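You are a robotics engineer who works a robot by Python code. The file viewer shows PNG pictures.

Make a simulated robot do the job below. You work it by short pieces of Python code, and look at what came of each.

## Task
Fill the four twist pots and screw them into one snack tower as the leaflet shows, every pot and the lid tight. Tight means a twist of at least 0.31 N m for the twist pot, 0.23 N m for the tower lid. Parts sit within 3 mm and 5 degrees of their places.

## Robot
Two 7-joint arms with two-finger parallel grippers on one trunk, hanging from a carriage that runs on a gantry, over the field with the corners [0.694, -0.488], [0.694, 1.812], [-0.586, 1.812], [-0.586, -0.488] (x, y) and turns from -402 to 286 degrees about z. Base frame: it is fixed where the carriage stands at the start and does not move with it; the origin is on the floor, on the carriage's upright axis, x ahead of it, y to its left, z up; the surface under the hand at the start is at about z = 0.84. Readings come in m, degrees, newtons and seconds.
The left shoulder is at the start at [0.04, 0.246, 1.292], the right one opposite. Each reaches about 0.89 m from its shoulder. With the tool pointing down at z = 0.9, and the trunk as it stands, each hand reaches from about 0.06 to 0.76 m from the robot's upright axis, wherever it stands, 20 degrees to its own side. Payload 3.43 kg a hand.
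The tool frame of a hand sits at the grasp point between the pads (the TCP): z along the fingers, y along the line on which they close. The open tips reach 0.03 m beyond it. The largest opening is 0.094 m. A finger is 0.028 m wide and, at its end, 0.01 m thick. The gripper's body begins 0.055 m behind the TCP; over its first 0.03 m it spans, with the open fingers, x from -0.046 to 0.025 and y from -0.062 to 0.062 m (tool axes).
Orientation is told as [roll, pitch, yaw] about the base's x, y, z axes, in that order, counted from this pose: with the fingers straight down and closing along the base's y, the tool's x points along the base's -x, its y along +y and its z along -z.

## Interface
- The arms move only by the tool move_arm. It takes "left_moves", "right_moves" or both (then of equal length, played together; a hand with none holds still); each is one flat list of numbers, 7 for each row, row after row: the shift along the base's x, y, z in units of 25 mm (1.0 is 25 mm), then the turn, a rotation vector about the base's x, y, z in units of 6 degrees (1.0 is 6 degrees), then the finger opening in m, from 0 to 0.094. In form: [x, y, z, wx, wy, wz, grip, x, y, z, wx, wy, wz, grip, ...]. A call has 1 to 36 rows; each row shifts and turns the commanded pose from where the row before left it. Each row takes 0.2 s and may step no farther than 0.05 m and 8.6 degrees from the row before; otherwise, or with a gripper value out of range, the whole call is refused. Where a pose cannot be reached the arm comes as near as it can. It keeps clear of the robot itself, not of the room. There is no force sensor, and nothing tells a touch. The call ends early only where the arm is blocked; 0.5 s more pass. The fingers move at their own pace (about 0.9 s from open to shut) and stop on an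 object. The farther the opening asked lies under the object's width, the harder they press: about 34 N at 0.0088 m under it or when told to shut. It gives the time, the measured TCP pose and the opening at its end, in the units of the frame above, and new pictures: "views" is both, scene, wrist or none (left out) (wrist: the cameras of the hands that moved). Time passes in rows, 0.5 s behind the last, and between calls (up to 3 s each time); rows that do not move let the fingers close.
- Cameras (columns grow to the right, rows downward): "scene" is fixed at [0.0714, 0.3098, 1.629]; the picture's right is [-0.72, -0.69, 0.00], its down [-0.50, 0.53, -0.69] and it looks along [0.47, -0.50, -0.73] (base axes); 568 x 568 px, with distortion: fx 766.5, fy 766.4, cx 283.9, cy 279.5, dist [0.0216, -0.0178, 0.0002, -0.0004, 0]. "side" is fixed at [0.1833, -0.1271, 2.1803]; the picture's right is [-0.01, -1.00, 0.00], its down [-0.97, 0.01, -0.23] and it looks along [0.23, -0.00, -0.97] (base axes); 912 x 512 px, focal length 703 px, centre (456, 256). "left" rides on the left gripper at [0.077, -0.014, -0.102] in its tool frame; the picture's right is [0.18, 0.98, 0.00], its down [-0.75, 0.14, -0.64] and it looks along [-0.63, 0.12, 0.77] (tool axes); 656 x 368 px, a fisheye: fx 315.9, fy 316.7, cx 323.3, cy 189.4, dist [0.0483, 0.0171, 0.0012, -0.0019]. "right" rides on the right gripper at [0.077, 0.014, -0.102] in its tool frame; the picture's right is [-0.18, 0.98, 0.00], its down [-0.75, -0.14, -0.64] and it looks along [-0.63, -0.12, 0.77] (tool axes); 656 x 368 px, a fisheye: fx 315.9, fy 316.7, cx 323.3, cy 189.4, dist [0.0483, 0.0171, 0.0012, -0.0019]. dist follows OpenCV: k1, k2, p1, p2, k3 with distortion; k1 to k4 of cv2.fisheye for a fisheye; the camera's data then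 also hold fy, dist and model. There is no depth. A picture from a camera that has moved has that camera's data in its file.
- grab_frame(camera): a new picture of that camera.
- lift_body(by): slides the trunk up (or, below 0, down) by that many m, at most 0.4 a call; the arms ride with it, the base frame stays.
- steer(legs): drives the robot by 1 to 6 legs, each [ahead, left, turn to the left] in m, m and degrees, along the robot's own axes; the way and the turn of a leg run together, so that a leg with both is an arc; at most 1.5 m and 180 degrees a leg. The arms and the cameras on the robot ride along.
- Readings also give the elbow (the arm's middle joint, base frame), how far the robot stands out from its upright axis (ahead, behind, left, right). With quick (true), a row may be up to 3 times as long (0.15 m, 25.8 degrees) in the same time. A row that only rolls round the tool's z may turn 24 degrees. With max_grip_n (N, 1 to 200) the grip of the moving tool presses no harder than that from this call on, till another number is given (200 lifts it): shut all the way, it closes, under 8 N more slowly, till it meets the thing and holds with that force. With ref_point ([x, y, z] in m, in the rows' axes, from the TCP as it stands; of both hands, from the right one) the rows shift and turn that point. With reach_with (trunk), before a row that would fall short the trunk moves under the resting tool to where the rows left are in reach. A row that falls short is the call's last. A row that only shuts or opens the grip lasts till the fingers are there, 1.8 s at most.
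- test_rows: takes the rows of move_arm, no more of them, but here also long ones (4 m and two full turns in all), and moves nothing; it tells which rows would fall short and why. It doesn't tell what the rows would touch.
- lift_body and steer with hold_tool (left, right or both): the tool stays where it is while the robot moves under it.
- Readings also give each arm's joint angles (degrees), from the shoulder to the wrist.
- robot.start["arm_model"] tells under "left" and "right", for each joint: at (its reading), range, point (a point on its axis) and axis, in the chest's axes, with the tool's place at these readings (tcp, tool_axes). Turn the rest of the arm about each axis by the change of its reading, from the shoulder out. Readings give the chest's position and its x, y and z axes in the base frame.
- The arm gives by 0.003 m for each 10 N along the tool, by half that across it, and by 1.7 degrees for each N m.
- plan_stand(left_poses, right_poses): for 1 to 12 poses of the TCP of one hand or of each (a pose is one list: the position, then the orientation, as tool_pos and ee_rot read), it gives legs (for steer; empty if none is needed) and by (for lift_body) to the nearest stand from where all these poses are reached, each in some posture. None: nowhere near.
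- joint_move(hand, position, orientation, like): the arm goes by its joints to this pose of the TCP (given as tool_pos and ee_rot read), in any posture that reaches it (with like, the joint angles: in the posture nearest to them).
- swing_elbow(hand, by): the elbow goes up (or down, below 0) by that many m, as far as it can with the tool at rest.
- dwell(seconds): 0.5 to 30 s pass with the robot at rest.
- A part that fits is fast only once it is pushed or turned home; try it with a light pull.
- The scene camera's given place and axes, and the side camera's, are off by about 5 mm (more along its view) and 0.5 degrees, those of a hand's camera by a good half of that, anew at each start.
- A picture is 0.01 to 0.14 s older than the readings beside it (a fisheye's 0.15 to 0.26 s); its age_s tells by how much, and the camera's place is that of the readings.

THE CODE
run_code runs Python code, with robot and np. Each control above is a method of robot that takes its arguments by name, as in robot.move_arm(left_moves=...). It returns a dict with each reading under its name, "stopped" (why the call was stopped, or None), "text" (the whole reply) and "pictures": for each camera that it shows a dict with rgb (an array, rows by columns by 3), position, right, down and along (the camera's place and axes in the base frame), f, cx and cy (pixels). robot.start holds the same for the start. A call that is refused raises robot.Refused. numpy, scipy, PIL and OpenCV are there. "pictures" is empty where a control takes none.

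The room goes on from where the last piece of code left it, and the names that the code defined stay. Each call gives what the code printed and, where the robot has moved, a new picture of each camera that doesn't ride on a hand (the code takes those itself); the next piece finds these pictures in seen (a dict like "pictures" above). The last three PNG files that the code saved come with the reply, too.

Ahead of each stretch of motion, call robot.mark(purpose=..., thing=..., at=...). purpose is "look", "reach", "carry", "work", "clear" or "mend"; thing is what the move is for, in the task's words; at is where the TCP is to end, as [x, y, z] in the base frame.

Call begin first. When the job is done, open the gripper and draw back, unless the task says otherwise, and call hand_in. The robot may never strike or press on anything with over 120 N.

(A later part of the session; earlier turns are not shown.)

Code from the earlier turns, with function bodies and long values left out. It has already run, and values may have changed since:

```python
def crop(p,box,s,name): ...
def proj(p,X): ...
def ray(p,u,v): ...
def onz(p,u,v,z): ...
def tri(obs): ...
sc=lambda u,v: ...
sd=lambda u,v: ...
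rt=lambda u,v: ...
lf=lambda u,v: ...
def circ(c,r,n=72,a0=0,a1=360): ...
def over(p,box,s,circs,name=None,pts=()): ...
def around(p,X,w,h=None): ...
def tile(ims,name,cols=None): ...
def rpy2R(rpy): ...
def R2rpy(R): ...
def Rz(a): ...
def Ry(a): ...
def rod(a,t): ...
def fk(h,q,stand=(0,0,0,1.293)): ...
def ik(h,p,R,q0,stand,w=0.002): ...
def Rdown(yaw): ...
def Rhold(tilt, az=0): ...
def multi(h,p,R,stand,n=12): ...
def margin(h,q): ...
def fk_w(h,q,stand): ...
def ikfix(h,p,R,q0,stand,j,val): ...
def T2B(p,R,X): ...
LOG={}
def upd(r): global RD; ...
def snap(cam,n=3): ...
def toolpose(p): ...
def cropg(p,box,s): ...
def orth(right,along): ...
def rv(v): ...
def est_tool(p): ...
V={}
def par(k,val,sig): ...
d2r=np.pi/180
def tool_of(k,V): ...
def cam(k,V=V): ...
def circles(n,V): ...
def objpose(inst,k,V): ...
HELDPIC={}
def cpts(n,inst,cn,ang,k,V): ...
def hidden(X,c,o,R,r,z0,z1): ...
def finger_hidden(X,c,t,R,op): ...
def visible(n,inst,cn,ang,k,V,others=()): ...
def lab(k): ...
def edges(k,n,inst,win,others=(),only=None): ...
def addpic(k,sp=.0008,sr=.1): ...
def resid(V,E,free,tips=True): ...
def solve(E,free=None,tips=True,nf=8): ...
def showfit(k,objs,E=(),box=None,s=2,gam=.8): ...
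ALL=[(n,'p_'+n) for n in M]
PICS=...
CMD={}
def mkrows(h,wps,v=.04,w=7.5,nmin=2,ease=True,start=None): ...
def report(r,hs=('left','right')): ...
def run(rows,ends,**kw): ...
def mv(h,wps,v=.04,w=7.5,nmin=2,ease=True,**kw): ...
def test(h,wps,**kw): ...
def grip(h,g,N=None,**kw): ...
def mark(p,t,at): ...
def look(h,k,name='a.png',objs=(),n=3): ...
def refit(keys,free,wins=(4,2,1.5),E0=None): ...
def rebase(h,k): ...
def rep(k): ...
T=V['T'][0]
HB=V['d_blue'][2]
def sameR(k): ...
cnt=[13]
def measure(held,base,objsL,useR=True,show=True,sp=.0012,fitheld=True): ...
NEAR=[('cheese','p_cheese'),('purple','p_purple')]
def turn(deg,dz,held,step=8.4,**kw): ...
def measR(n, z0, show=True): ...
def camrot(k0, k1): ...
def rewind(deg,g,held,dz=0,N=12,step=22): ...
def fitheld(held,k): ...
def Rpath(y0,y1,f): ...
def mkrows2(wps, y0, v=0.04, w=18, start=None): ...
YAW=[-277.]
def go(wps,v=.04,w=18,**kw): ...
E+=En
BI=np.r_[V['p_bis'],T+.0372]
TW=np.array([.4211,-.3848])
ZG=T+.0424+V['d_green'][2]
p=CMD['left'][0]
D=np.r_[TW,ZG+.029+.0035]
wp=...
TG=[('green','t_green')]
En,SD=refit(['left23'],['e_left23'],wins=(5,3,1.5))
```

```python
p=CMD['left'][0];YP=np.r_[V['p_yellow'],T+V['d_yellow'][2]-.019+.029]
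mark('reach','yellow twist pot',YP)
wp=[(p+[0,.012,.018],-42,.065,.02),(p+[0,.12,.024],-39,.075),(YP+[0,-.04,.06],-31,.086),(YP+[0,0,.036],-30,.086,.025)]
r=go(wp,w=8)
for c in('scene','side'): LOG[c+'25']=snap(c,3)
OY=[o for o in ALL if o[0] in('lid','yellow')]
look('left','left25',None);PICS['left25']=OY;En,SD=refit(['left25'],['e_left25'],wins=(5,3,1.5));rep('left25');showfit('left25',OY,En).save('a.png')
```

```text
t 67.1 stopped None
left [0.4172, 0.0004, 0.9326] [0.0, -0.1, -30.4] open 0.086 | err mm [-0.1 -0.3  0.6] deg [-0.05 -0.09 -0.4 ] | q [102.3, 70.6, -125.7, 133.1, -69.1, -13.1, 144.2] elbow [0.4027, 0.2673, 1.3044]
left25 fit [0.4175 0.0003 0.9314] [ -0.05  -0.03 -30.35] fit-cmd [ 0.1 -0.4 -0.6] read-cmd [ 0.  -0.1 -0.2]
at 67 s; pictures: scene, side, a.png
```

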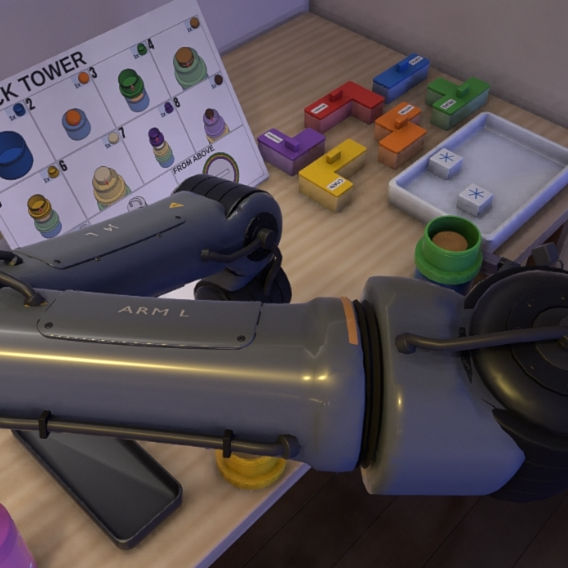

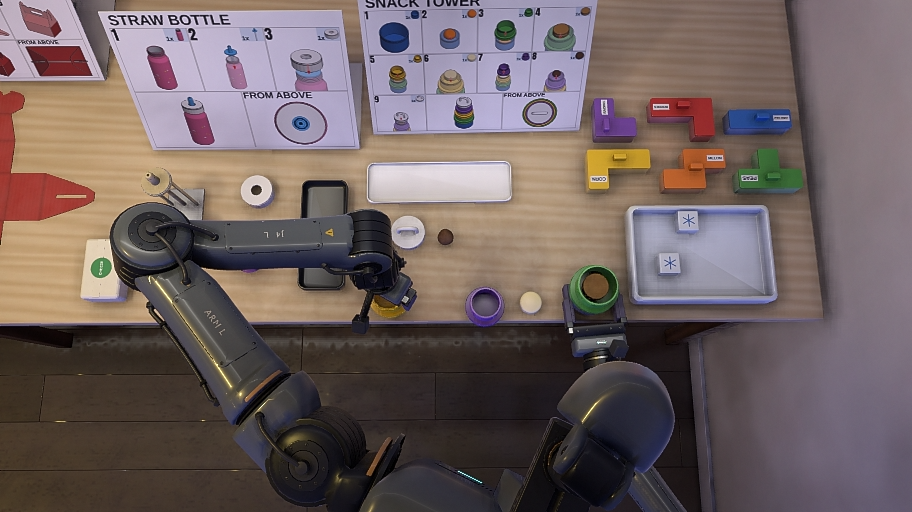

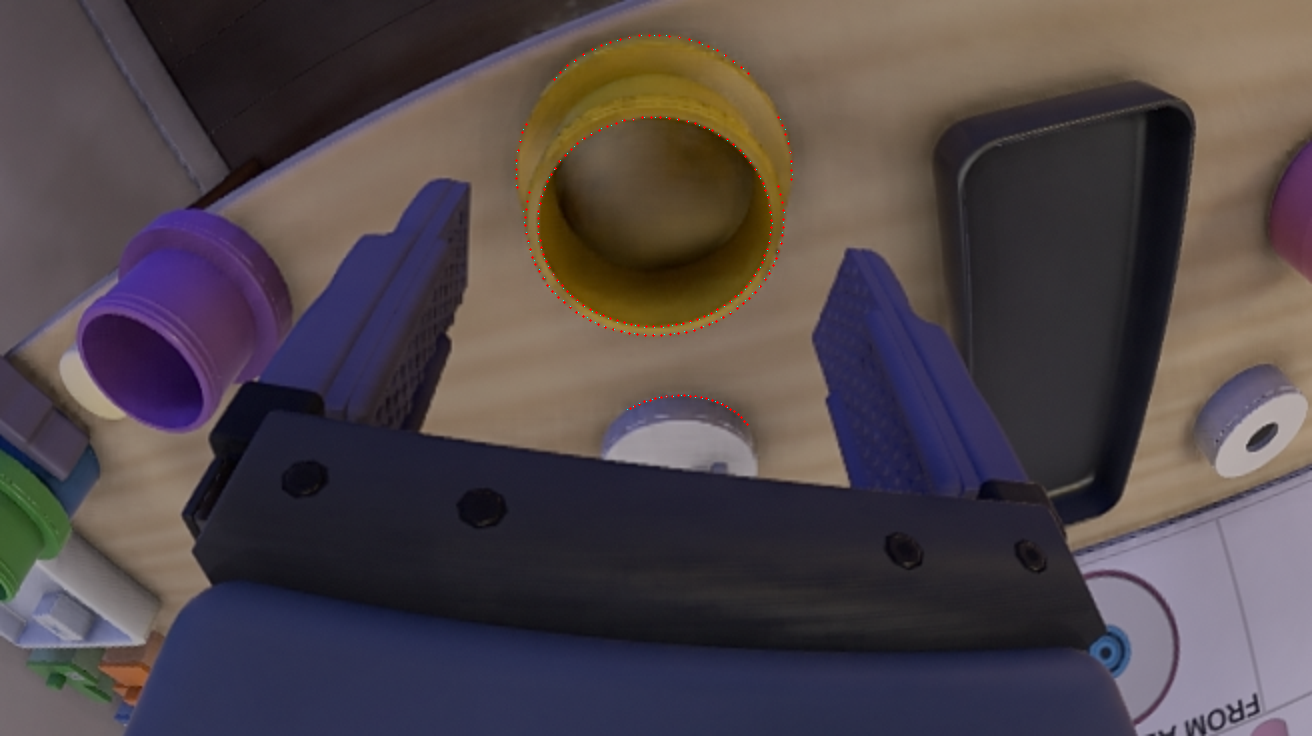

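```python
r=go([(YP,-30,.08,.016)])
r=grip('left',0,13)
look('left','left26',None)
par('h_yellow',[0,0,YP[2]-T,0,0],[.003,.001,.003,.4*d2r,.4*d2r]);HY=('yellow','h_yellow')
En=fitheld(HY,'left26');showfit('left26',[HY],En).save('c.png')
assert .063<r['left_opening']<.068 and abs(V['h_yellow'][0])<.004
par('h_yellow',V['h_yellow'],[.0005,.0003,.0005,.3*d2r,.3*d2r])
p=CMD['left'][0];Y0=-26
D=np.r_[TW,ZG+.0065+V['h_yellow'][2]]-Rdown(Y0)@np.r_[V['h_yellow'][:2],0]
mark('carry','yellow twist pot',D-[0,0,.013])
wp=[(p+[0,-.004,.04],-30,0,.025),(p+[0,-.08,.098],-29,0),(D+[0,.10,.022],-27,0),(D+[0,.012,.015],Y0,0,.028),(D,Y0,0,.01)]
print(mkrows2(wp,YAW[0],w=8)[2])
r=go(wp,w=8);print([l for l in r['text'].split('\n') if 'allow' in l])
cnt[0]=26;RIMG=np.r_[TW,ZG]
off,kl,kr=measure(HY,RIMG,TG+NEAR,useR=False)
showfit(kr,[HY]+TG,[],(150,0,460,260),3).save('b.png')
```

```text
t 68.6 stopped None
left [0.4189, 0.0009, 0.8961] [0.0, 0.1, -29.8] open 0.0801 | err mm [1.6 0.2 0.1] deg [0.05 0.09 0.2 ] | q [94.5, 69.0, -124.6, 129.0, -64.6, -17.2, 141.5] elbow [0.4047, 0.2566, 1.2879]
t 69.9 stopped None
left [0.419, 0.0008, 0.896] [0.0, 0.1, -29.8] open 0.0647 | err mm [ 1.7  0.1 -0. ] deg [0.05 0.09 0.2 ] | q [94.5, 69.1, -124.6, 129.0, -64.6, -17.1, 141.5] elbow [0.4101, 0.2568, 1.284]
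h_yellow [ 0.0007  0.0002  0.0563 -0.0014 -0.0021]
[[  0.4173   0.0007   0.896  -30.    ]
 [  0.4173   0.0005   0.9048 -30.    ]
 [  0.4173  -0.0015   0.9246 -30.    ]
 [  0.4173  -0.0112   0.9506 -29.9095]
 [  0.4173  -0.0455   0.979  -29.4363]
 [  0.4173  -0.0842   0.9951 -28.944 ]
 [  0.4179  -0.1225   1.0024 -28.5417]
 [  0.4189  -0.1643   1.0084 -28.1432]
 [  0.4202  -0.2068   1.0128 -27.7535]
 [  0.4212  -0.2474   1.0157 -27.3777]
 [  0.4217  -0.2834   1.0167 -27.0208]
 [  0.4217  -0.3171   1.0159 -26.6277]
 [  0.4217  -0.3489   1.0137 -26.2331]
 [  0.4217  -0.3707   1.0105 -26.0092]
 [  0.4217  -0.3803   1.0052 -26.    ]
 [  0.4217  -0.3848   0.9982 -26.    ]
 [  0.4217  -0.3853   0.9947 -26.    ]]
t 73.4 stopped None
left [0.4235, -0.3863, 0.9951] [0.1, -0.1, -25.9] open 0.0646 | err mm [ 1.8 -1.   0.4] deg [ 0.05 -0.13  0.1 ] | q [99.6, 3.6, -108.3, 84.7, -73.4, 11.1, 171.1] elbow [0.4422, -0.1088, 1.335]
["left joints allow a turn about the tool's z of: [360.0, 0.0]"]
left27 fit [ 0.4237 -0.3854  0.9969] [  0.18   0.01 -25.75] fit-cmd [ 2.1 -0.1  2.1] read-cmd [ 2.  -1.3  0.5]
held [ 0.0007  0.0002  0.0563 -0.0015 -0.0024] | base - rim mm [2.13 0.08 8.62] axis [-0.0039 -0.0033  1.    ]
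at 73 s; pictures: scene, side, c.png, a.png, b.png
```

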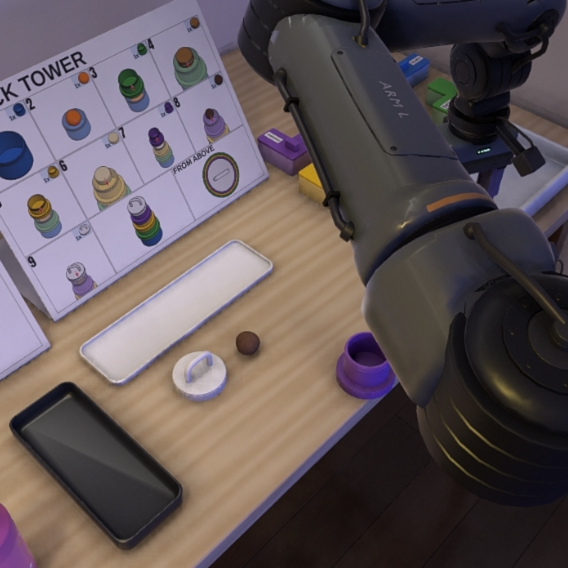

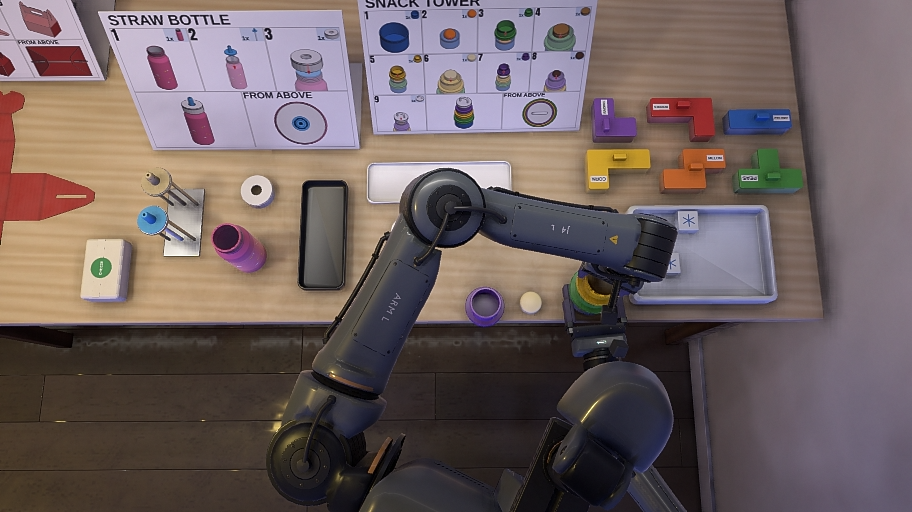

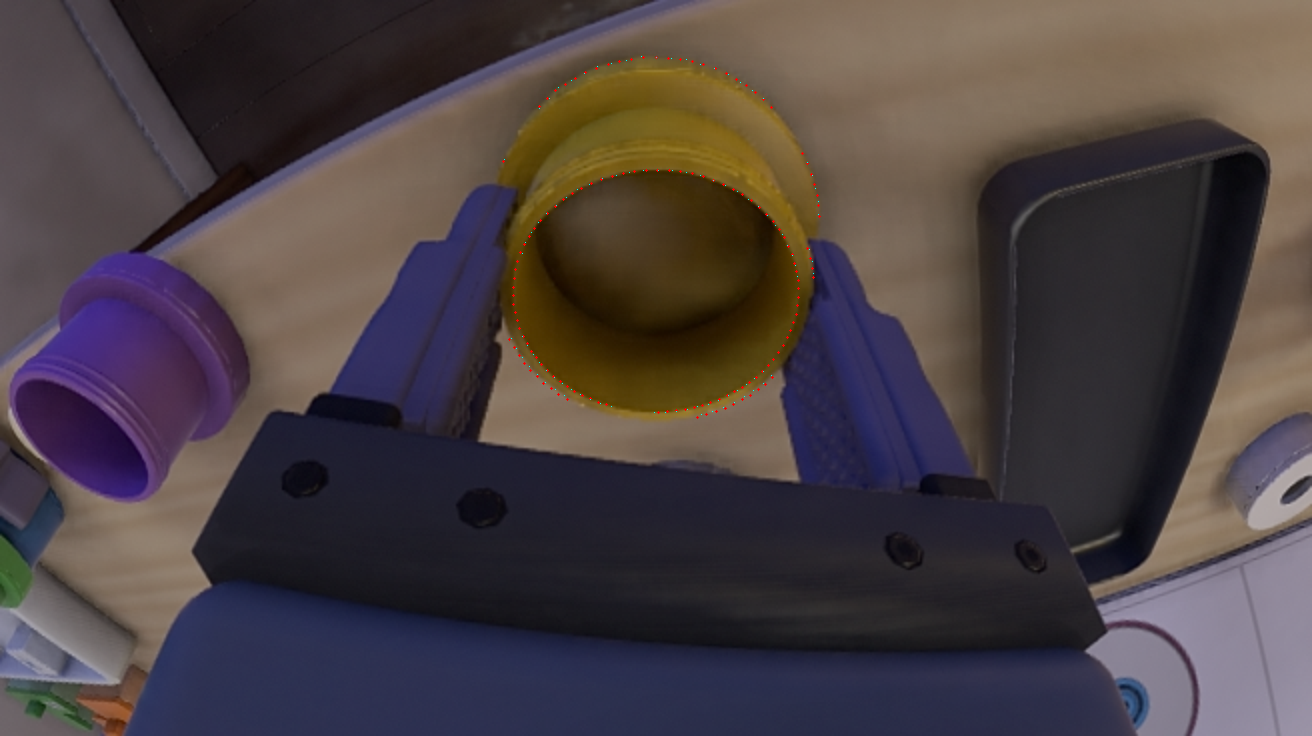

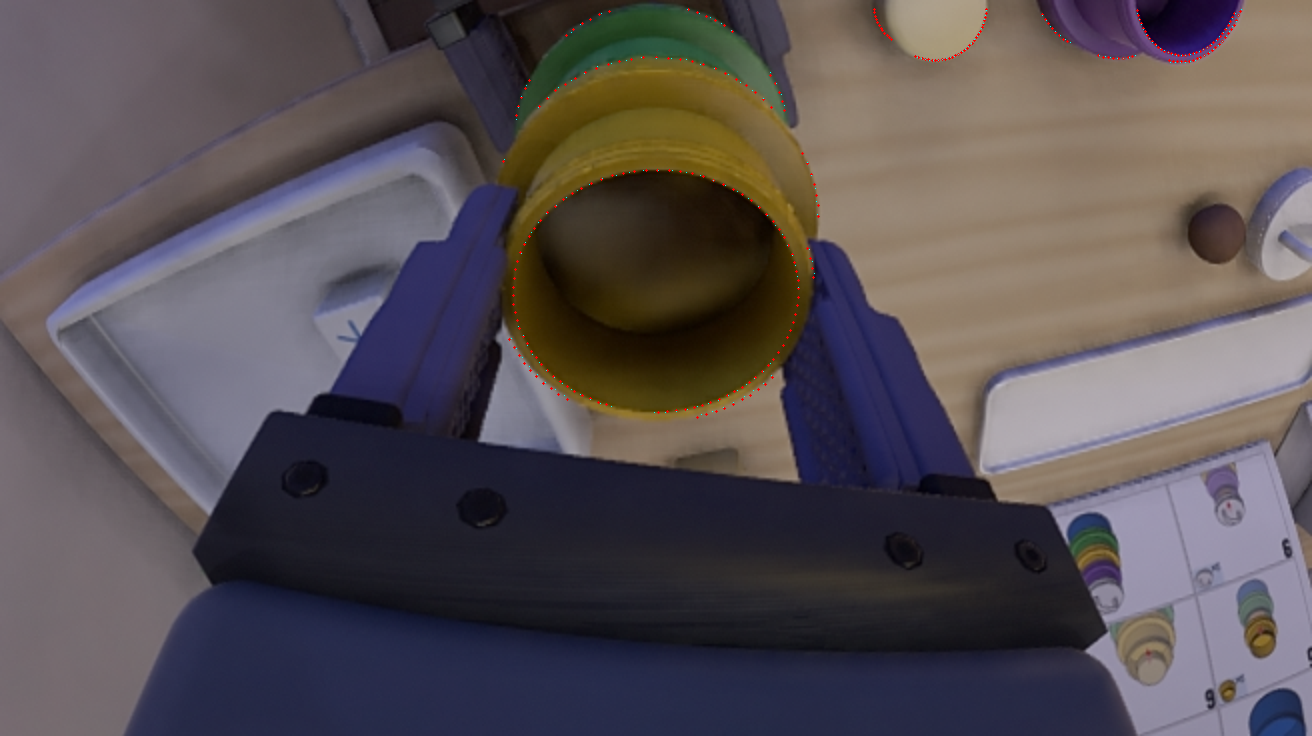

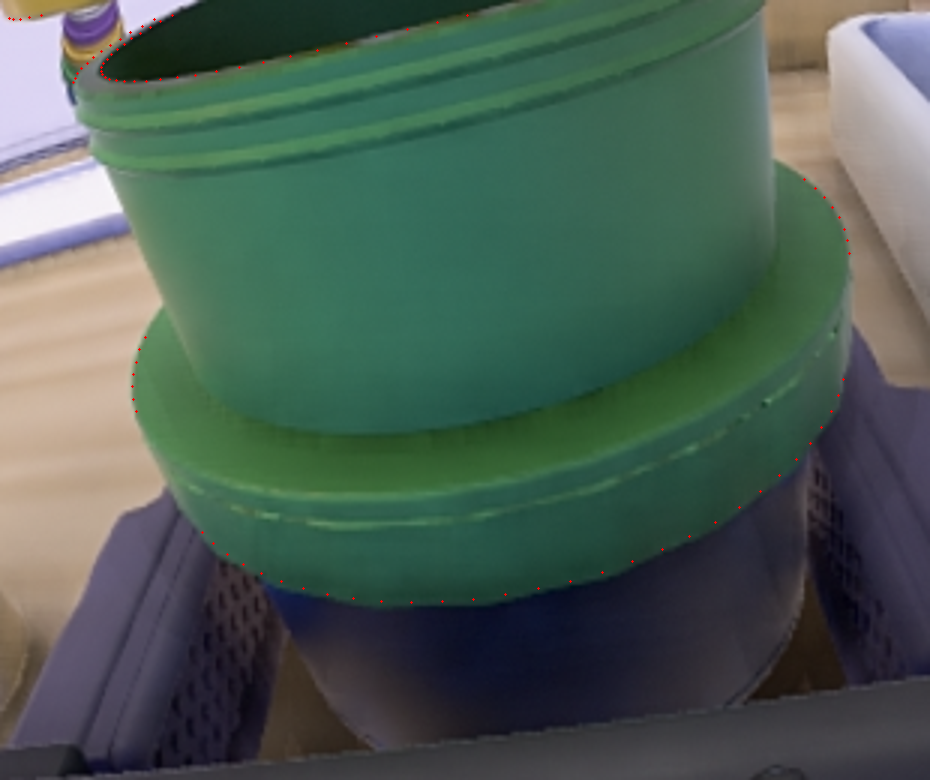

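```python
p=CMD['left'][0]
r=go([(p+[-.002,0,-.0055],Y0,0,.004)],w=8)
off,kl,kr=measure(HY,RIMG,TG+NEAR,useR=False)
showfit(kr,[HY]+TG,[],(130,0,330,100),5).save('c.png')
if np.hypot(*off[:2])<.0012:
    p=CMD['left'][0]
    r=go([(p+[-.7*off[0],-.7*off[1],-off[2]-.0088],Y0,0,.005)],w=8)
    off,kl,kr=measure(HY,RIMG,TG+NEAR,useR=False)
    showfit(kr,[HY]+TG,[],(150,0,460,260),3).save('b.png')
```

```text
t 74.3 stopped None
left [0.4209, -0.3871, 0.9906] [0.1, -0.1, -25.9] open 0.0646 | err mm [ 1.2 -1.8  1.4] deg [ 0.05 -0.13  0.1 ] | q [99.1, 3.4, -108.4, 84.7, -73.2, 10.7, 171.3] elbow [0.4426, -0.1151, 1.3312]
left28 fit [ 0.4215 -0.3866  0.9912] [  0.11  -0.07 -25.76] fit-cmd [ 1.9 -1.2  2. ] read-cmd [ 2.1 -1.8  1.5]
held [ 0.0007  0.0002  0.0563 -0.0014 -0.0024] | base - rim mm [-0.02 -1.21  2.94] axis [-0.0047 -0.0013  1.    ]
at 74 s; pictures: scene, side, a.png, b.png, c.png
```

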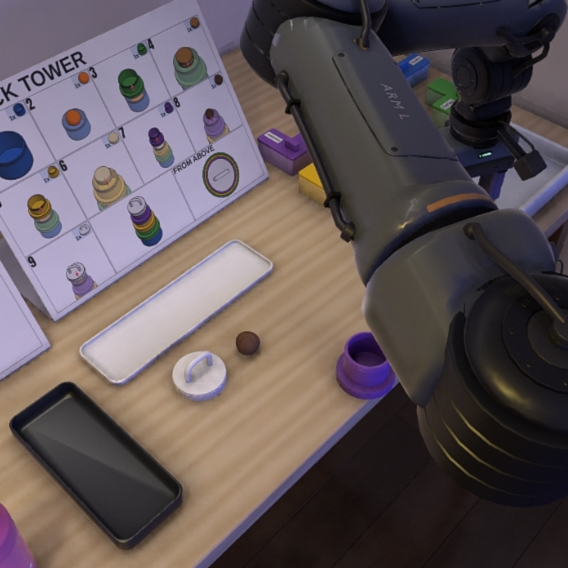

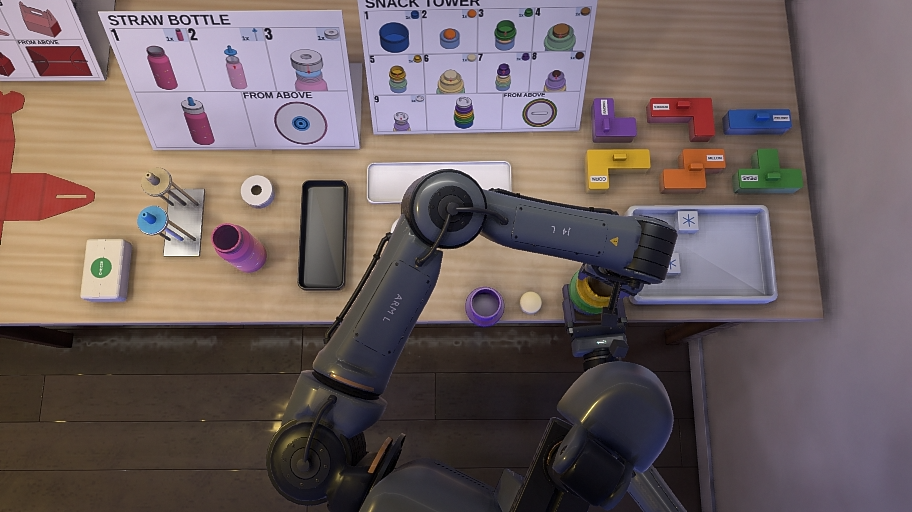

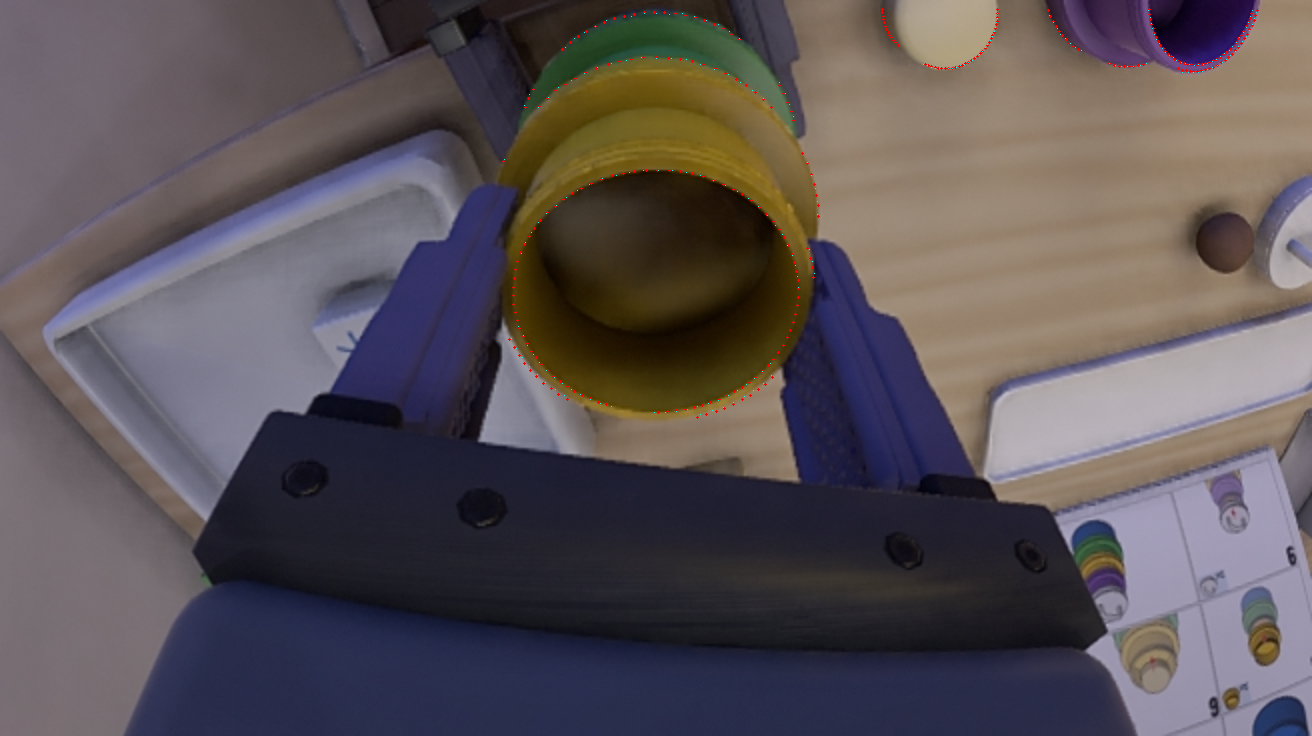

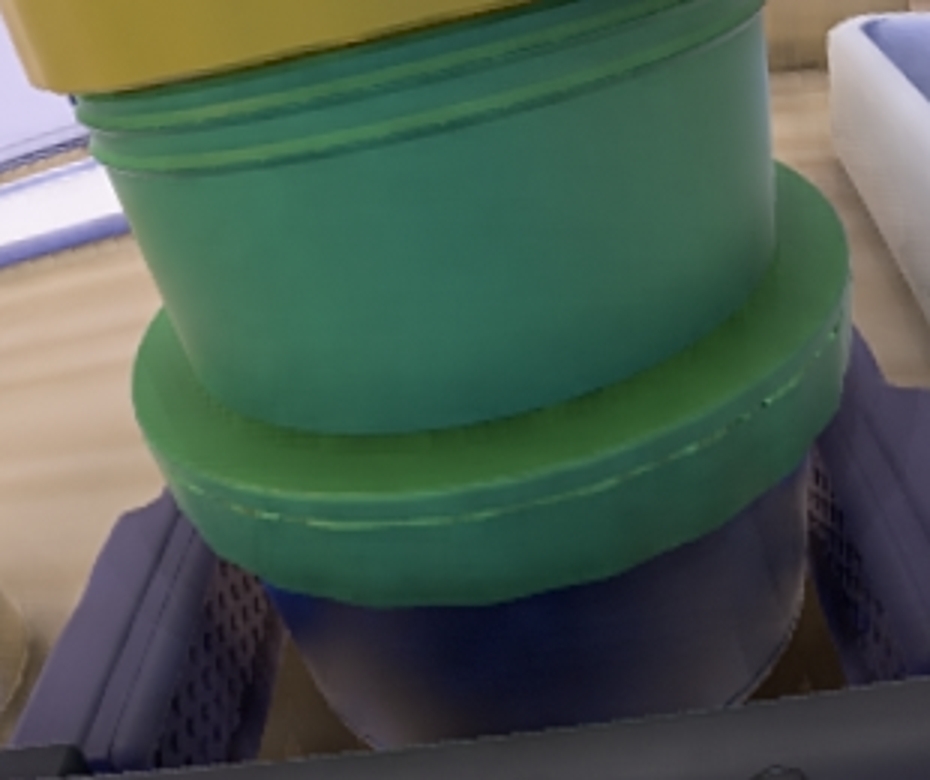

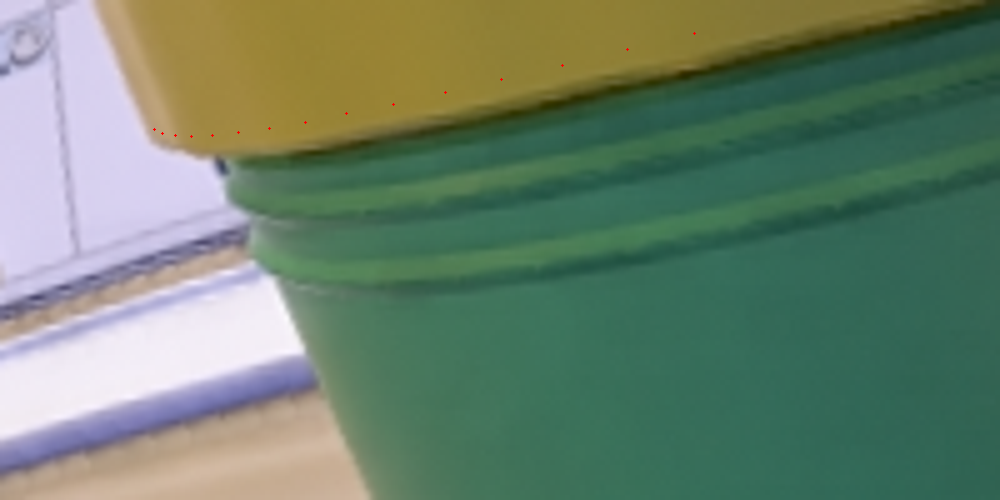

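```python
def joint(kl,kr,held,objsL,objsR,base,wins=(7,4,2,1.5),extra=()):
    PICS[kl]=[held]+objsL;PICS[kr]=objsR
    refit([kr],['e_'+kr],wins=(3,1.5))
    PICS[kr]=[held]+objsR
    En,SD=refit([kl,kr],['e_'+kl,'e_'+kr,held[1]]+list(extra),wins=wins)
    o,R=objpose(held[1],kl,V);rep(kl);print('held',V[held[1]],'| base - rim mm',((o-base)*1e3).round(2),'sd',(SD['e_'+kl][:3]*1e3).round(2))
    showfit(kl,PICS[kl],En).save('a.png');showfit(kr,PICS[kr],En,(130,0,460,220),4).save('b.png')
    return o-base
off=joint(kl,kr,HY,TG+NEAR,TG+NEAR,RIMG)
print(V['e_'+kr],V['t_green'])
```

```text
left28 fit [ 0.4215 -0.3867  0.9904] [  0.26  -0.03 -25.76] fit-cmd [ 1.9 -1.4  1.2] read-cmd [ 2.1 -1.8  1.5]
held [ 0.0006  0.0002  0.0564 -0.0023 -0.0032] | base - rim mm [ 0.13 -1.22  2.04] sd [0.33 0.31 0.26]
[ 0.0002  0.      0.0003 -0.0001  0.0009  0.0016] [ 0.4215 -0.3848  0.0421]
at 74 s; pictures: a.png, b.png
```

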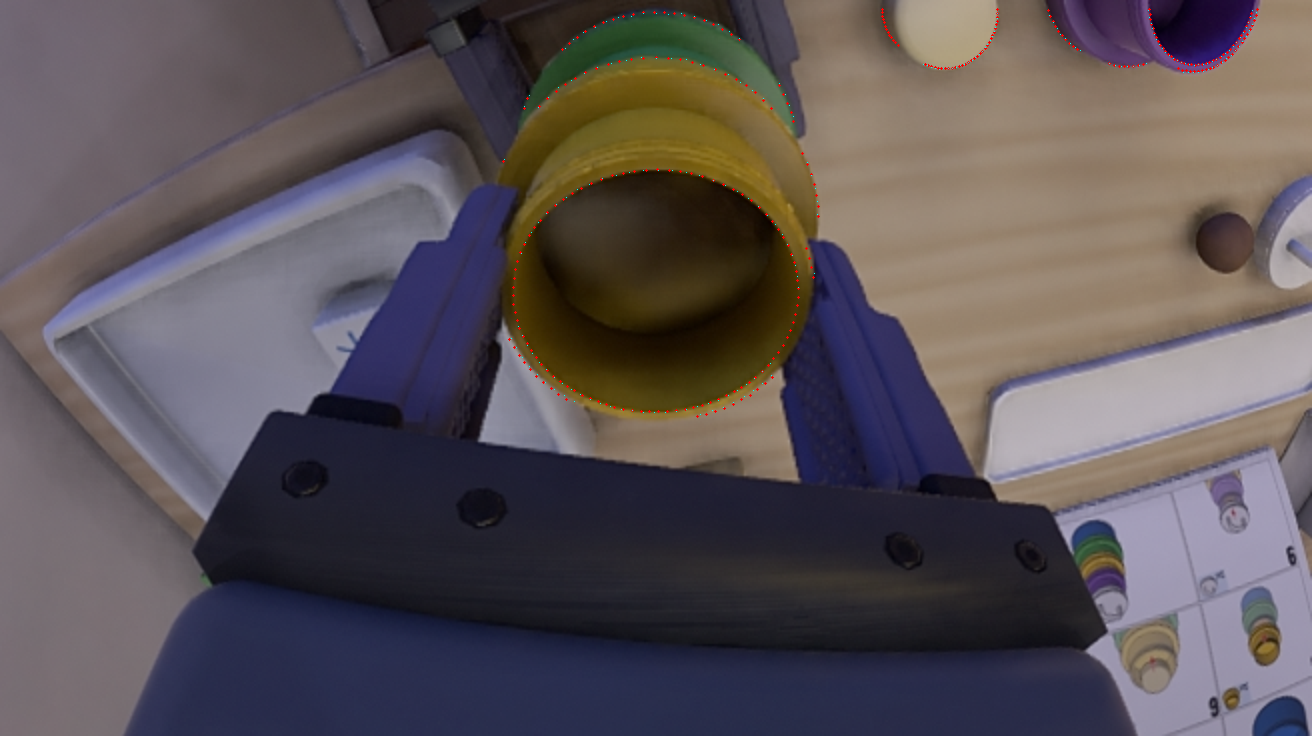

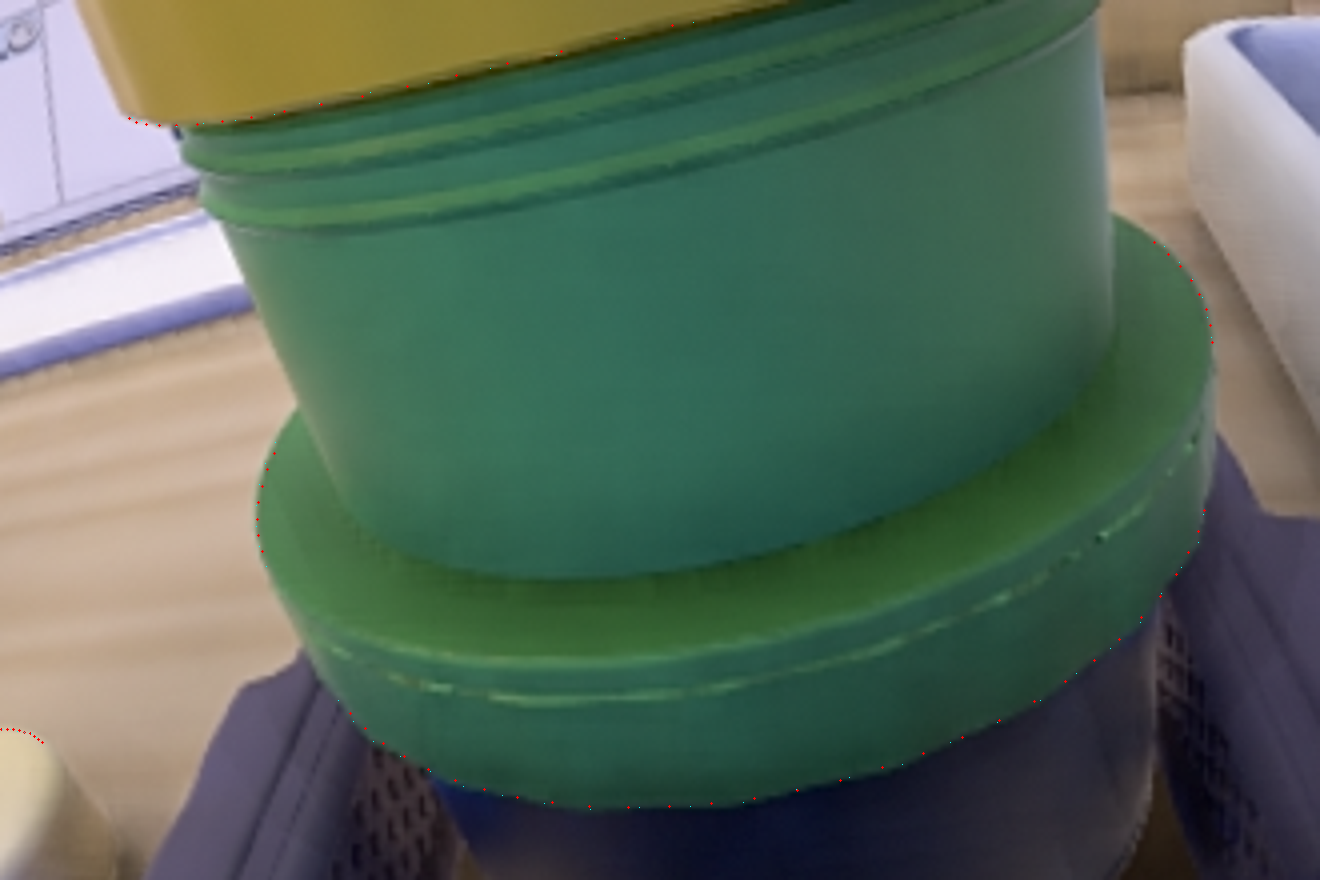

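```python
p=CMD['left'][0]
rows=[np.r_[np.array(d)/.025,0,0,0,0] for d in([.0002,.0011,-.0008],[0,0,-.003],[0,0,-.0045],[0,0,-.0025])]
r=run({'left':rows},{'left':[p+[.0002,.0011,-.0108],CMD['left'][1],0]});report(r,['right'])
def two():
    cnt[0]+=1;kl='left%d'%cnt[0];kr='right%d'%cnt[0];look('left',kl,None);look('right',kr,None);par('e_'+kl,np.zeros(6),[.0012]*3+[.15*d2r]*3);sameR(kr);HELDPIC[kr]=kl;return kl,kr
kl,kr=two();off=joint(kl,kr,HY,TG+NEAR,TG+NEAR,RIMG);kr0=kr
print([l for l in r['text'].split('\n') if 'allow' in l])
```

```text
t 75.5 stopped None
left [0.4211, -0.3852, 0.981] [0.0, 0.2, -25.9] open 0.0646 | err mm [ 1.2 -1.   2.6] deg [0.09 0.18 0.1 ] | q [98.1, 3.5, -108.8, 84.6, -72.6, 10.0, 171.0] elbow [0.4425, -0.1107, 1.3289]
t 75.5 stopped None
right [0.407, -0.3849, 0.8606] [0.4, 84.8, -174.9] open 0.0814 | err mm [ 0.8  0.8 -0.7] deg [-0.05  0.2  -0.3 ] | q [7.2, 29.5, -63.4, 97.9, 30.8, -2.2, -155.3] elbow [-0.0859, -0.5518, 0.9845]
left29 fit [ 0.4211 -0.3849  0.9812] [  0.17   0.15 -25.79] fit-cmd [ 1.2 -0.6  2.8] read-cmd [ 0.9 -1.2  2.8]
held [ 0.0005  0.0002  0.0565 -0.0016 -0.0052] | base - rim mm [-0.5   0.6  -7.18] sd [0.3  0.26 0.26]
["left joints allow a turn about the tool's z of: [360.0, 0.0]"]
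at 76 s; pictures: scene, side, a.png, b.png
```

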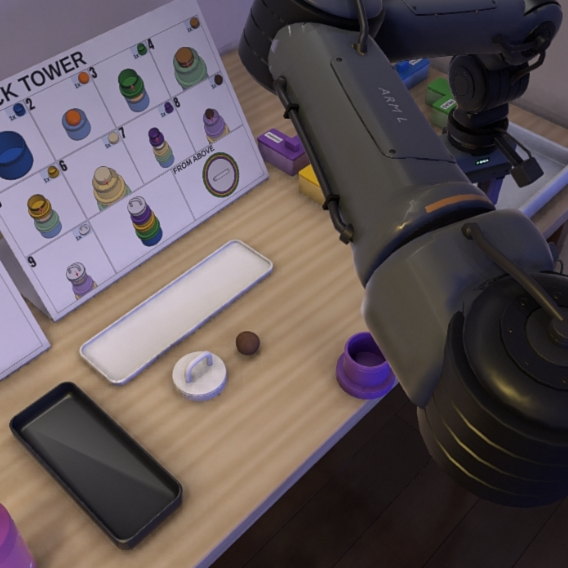

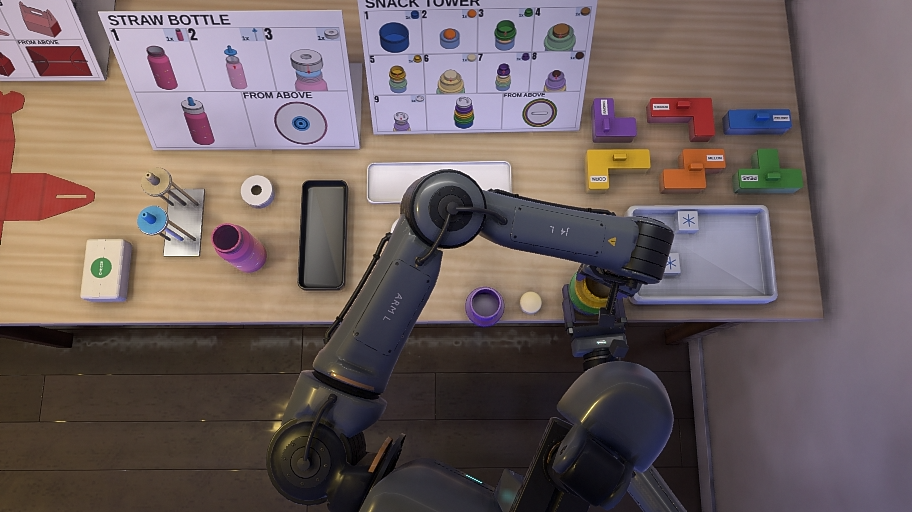

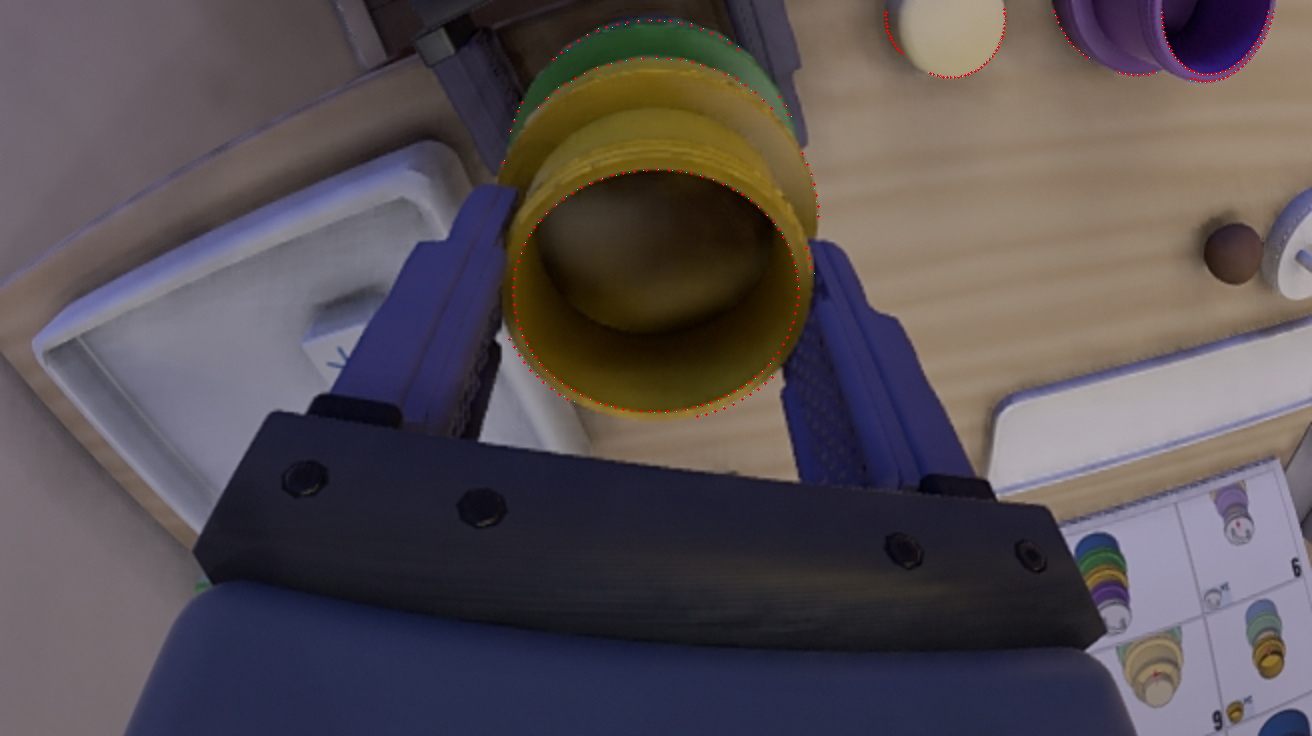

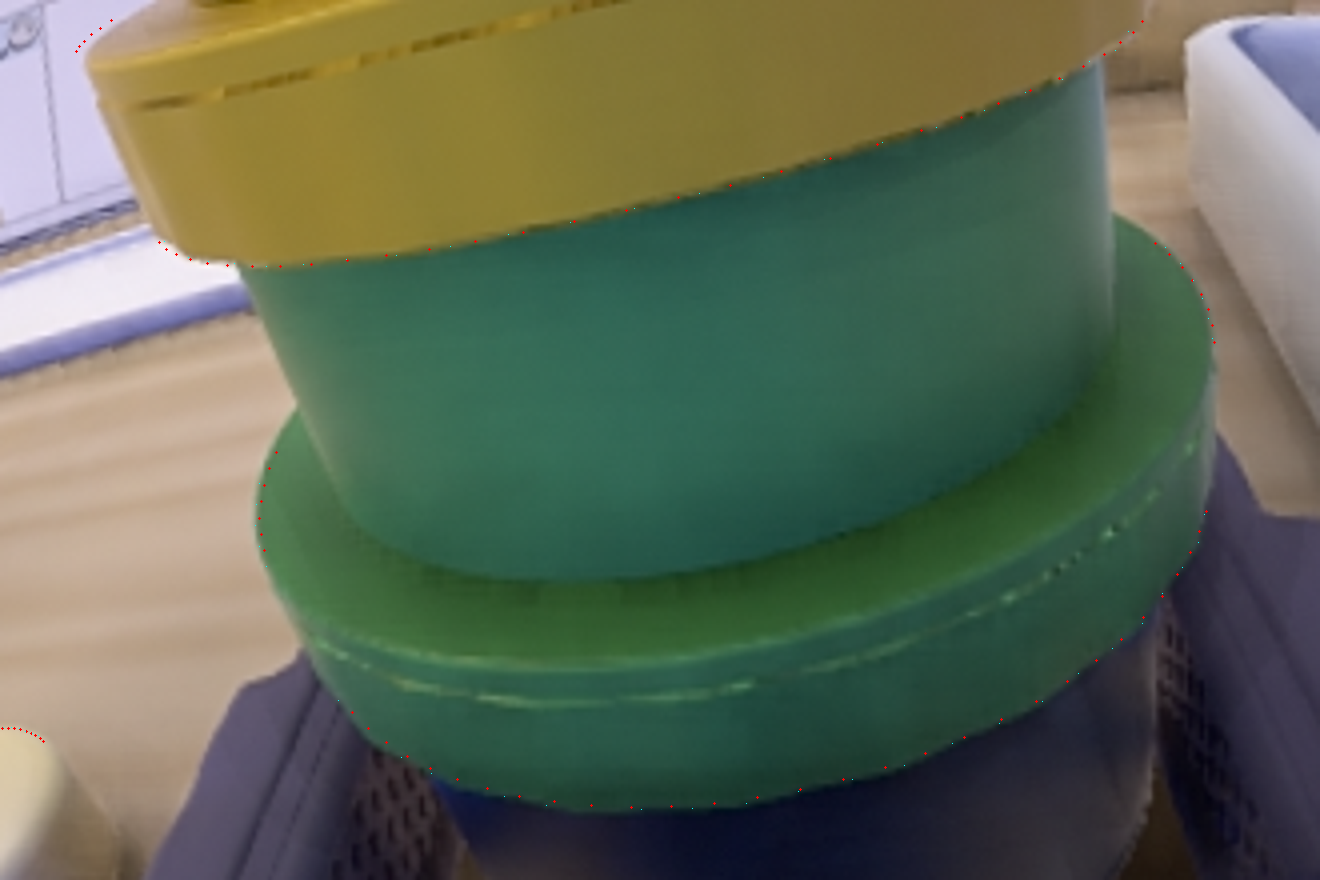

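```python
mark('work','yellow twist pot',CMD['left'][0])
r=turn(355,-.003,'h_yellow',15);YAW[0]-=355
def status(n,z0,rim,kr0,objsR):
    kl,kr=two();par('e_'+kr,np.zeros(6),[.0008]*3+[.8*d2r]*3);camrot(kr0,kr)
    par('p_tmp',[TW[0],TW[1],z0-T],[.0015,.0015,.003]);PICS[kr]=objsR;refit([kr],['e_'+kr],wins=(7,4,2))
    if n:
        PICS[kr]=[(n,'p_tmp')]+objsR;En,SD=refit([kr],['p_tmp','e_'+kr],wins=(7,3,1.5))
        print('skirt - rim mm',((V['p_tmp']+[0,0,T]-rim)*1e3).round(2),'holder',np.degrees(V['e_'+kr][3:]).round(2))
    showfit(kr,PICS[kr]).save('b.png');showfit(kl,[]).save('a.png');return kl,kr
kl,kr=status('yellow',ZG-.0105,RIMG,kr0,TG+NEAR)
```

```text
t 80.7 stopped None
left [0.4211, -0.3854, 0.9777] [-0.1, 0.0, -20.1] open 0.0646 | err mm [ 1.2 -1.2  2.3] deg [-0.09  0.04  0.9 ] | q [117.3, -8.0, -137.9, 90.9, -37.6, 26.2, -164.7] elbow [0.3874, -0.1497, 1.4233]
t 80.7 stopped None
right [0.407, -0.3854, 0.8607] [0.2, 84.9, -175.8] open 0.0813 | err mm [ 0.8  0.3 -0.6] deg [-0.03  0.1  -1.  ] | q [7.0, 28.9, -63.4, 97.0, 31.4, -2.0, -155.4] elbow [-0.0835, -0.5481, 0.9878]
["left joints allow a turn about the tool's z of: [10.0, -360.0]"]
holder yaw by leaflet / tray (deg) [-0.446 -0.412]
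skirt - rim mm [  1.16   0.01 -11.68] holder [ 0.01  0.37 -0.24]
at 81 s; pictures: scene, side, b.png, a.png
```

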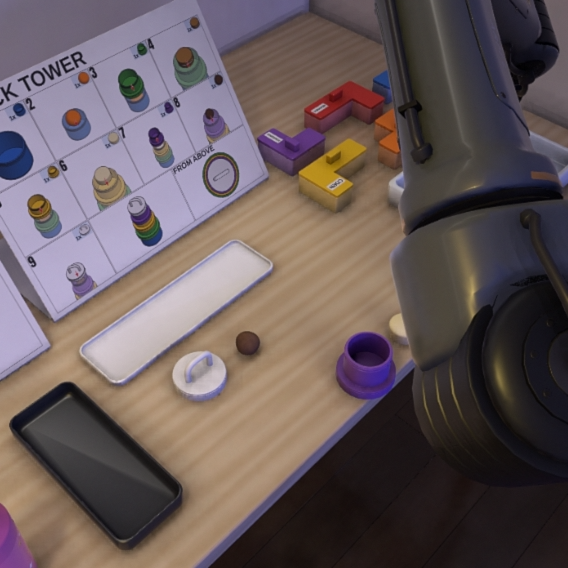

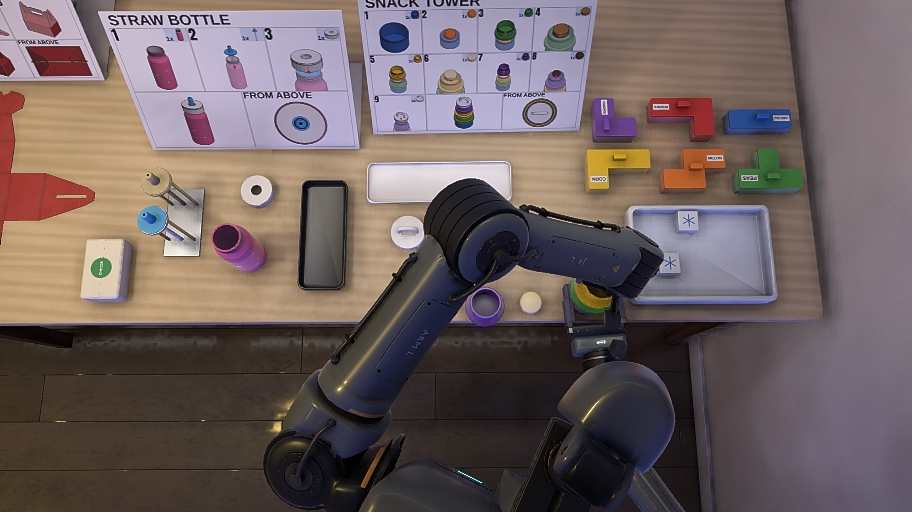

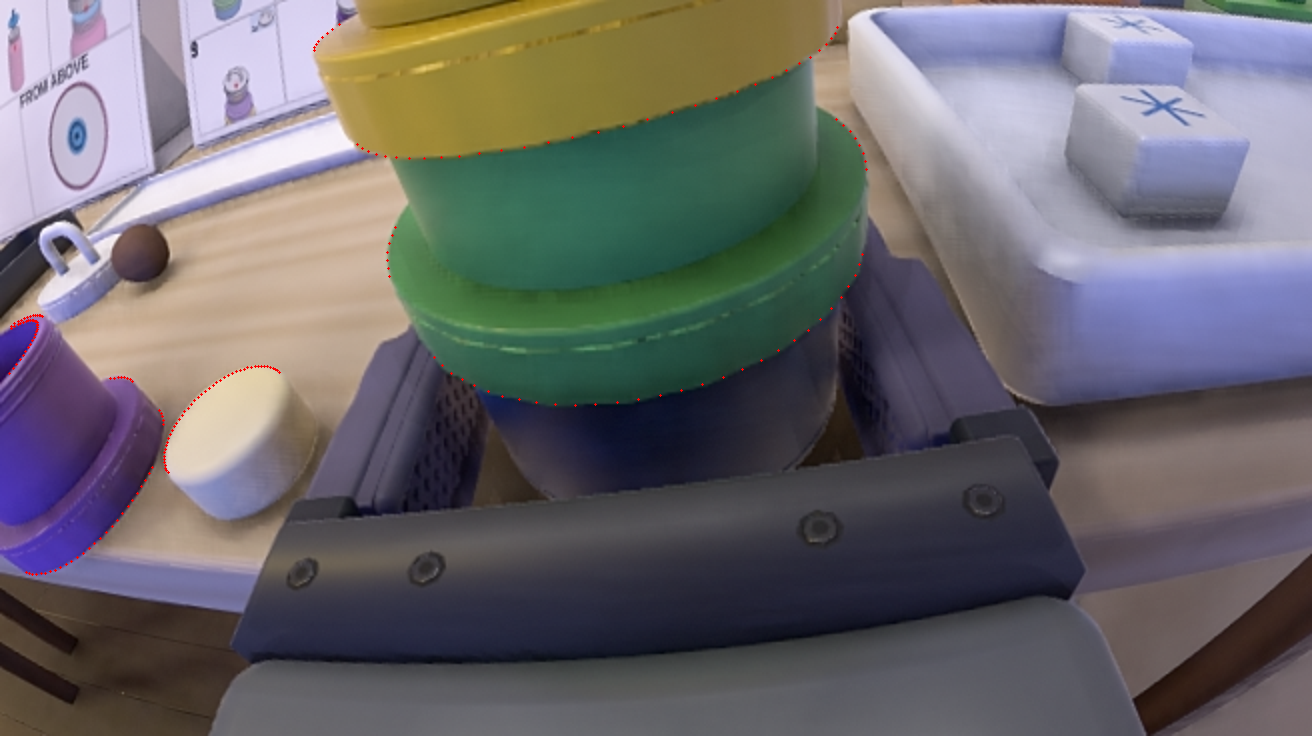

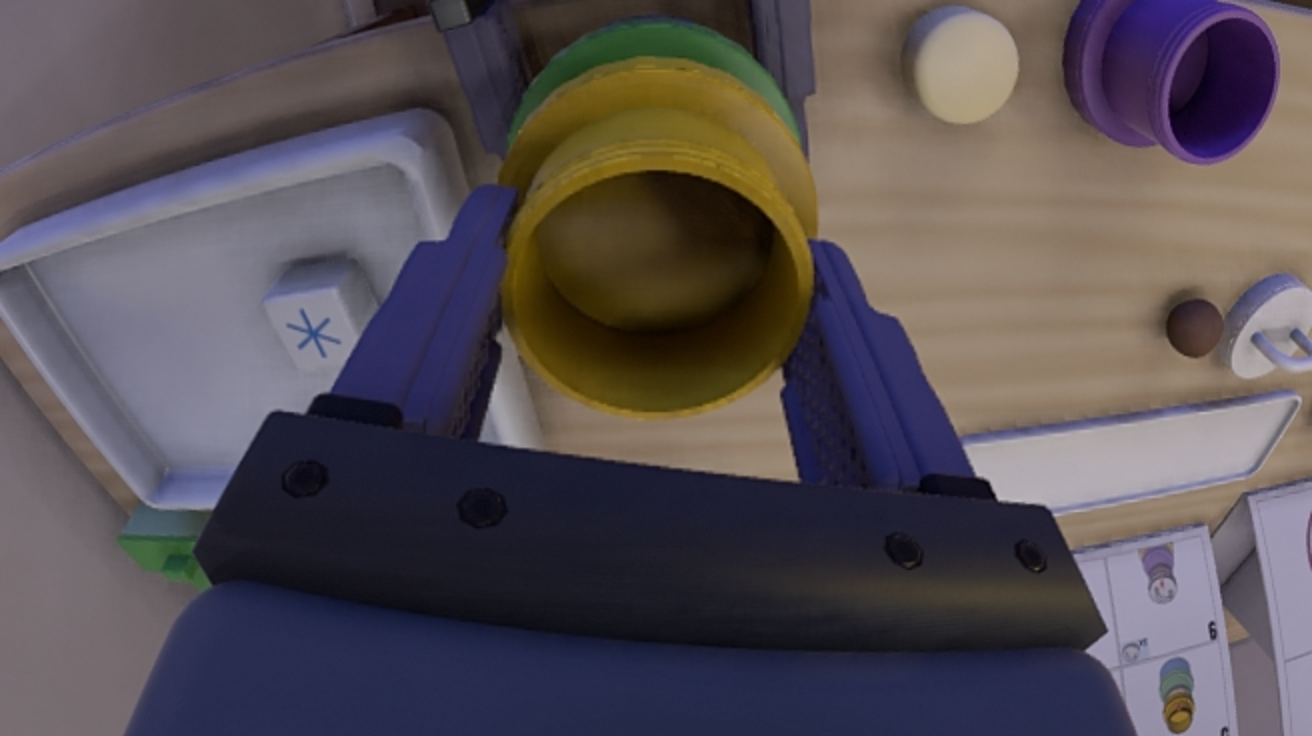

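```python
r=turn(7,0,'h_yellow',4);YAW[0]-=7
kl,kr=status('yellow',ZG-.0105,RIMG,kr0,TG+NEAR);krT=kr
```

```text
t 81.3 stopped None
left [0.4208, -0.385, 0.9777] [-0.4, -0.3, -26.9] open 0.0647 | err mm [ 1.  -0.8  2.3] deg [-0.49 -0.08  1.1 ] | q [118.1, -8.5, -139.0, 91.5, -35.8, 26.2, -170.4] elbow [0.3849, -0.1488, 1.427]
t 81.3 stopped None
right [0.4069, -0.3853, 0.8608] [2.5, 84.9, -173.6] open 0.0813 | err mm [ 0.7  0.4 -0.5] deg [-0.23  0.08 -1.09] | q [6.9, 28.8, -63.4, 97.0, 31.6, -2.0, -155.7] elbow [-0.0835, -0.5481, 0.9878]
["left joints allow a turn about the tool's z of: [0.0, -360.0]"]
holder yaw by leaflet / tray (deg) [-0.614 -0.565]
skirt - rim mm [  1.02  -0.04 -11.8 ] holder [-0.02  0.29 -0.4 ]
at 81 s; pictures: scene, side, b.png, a.png
```

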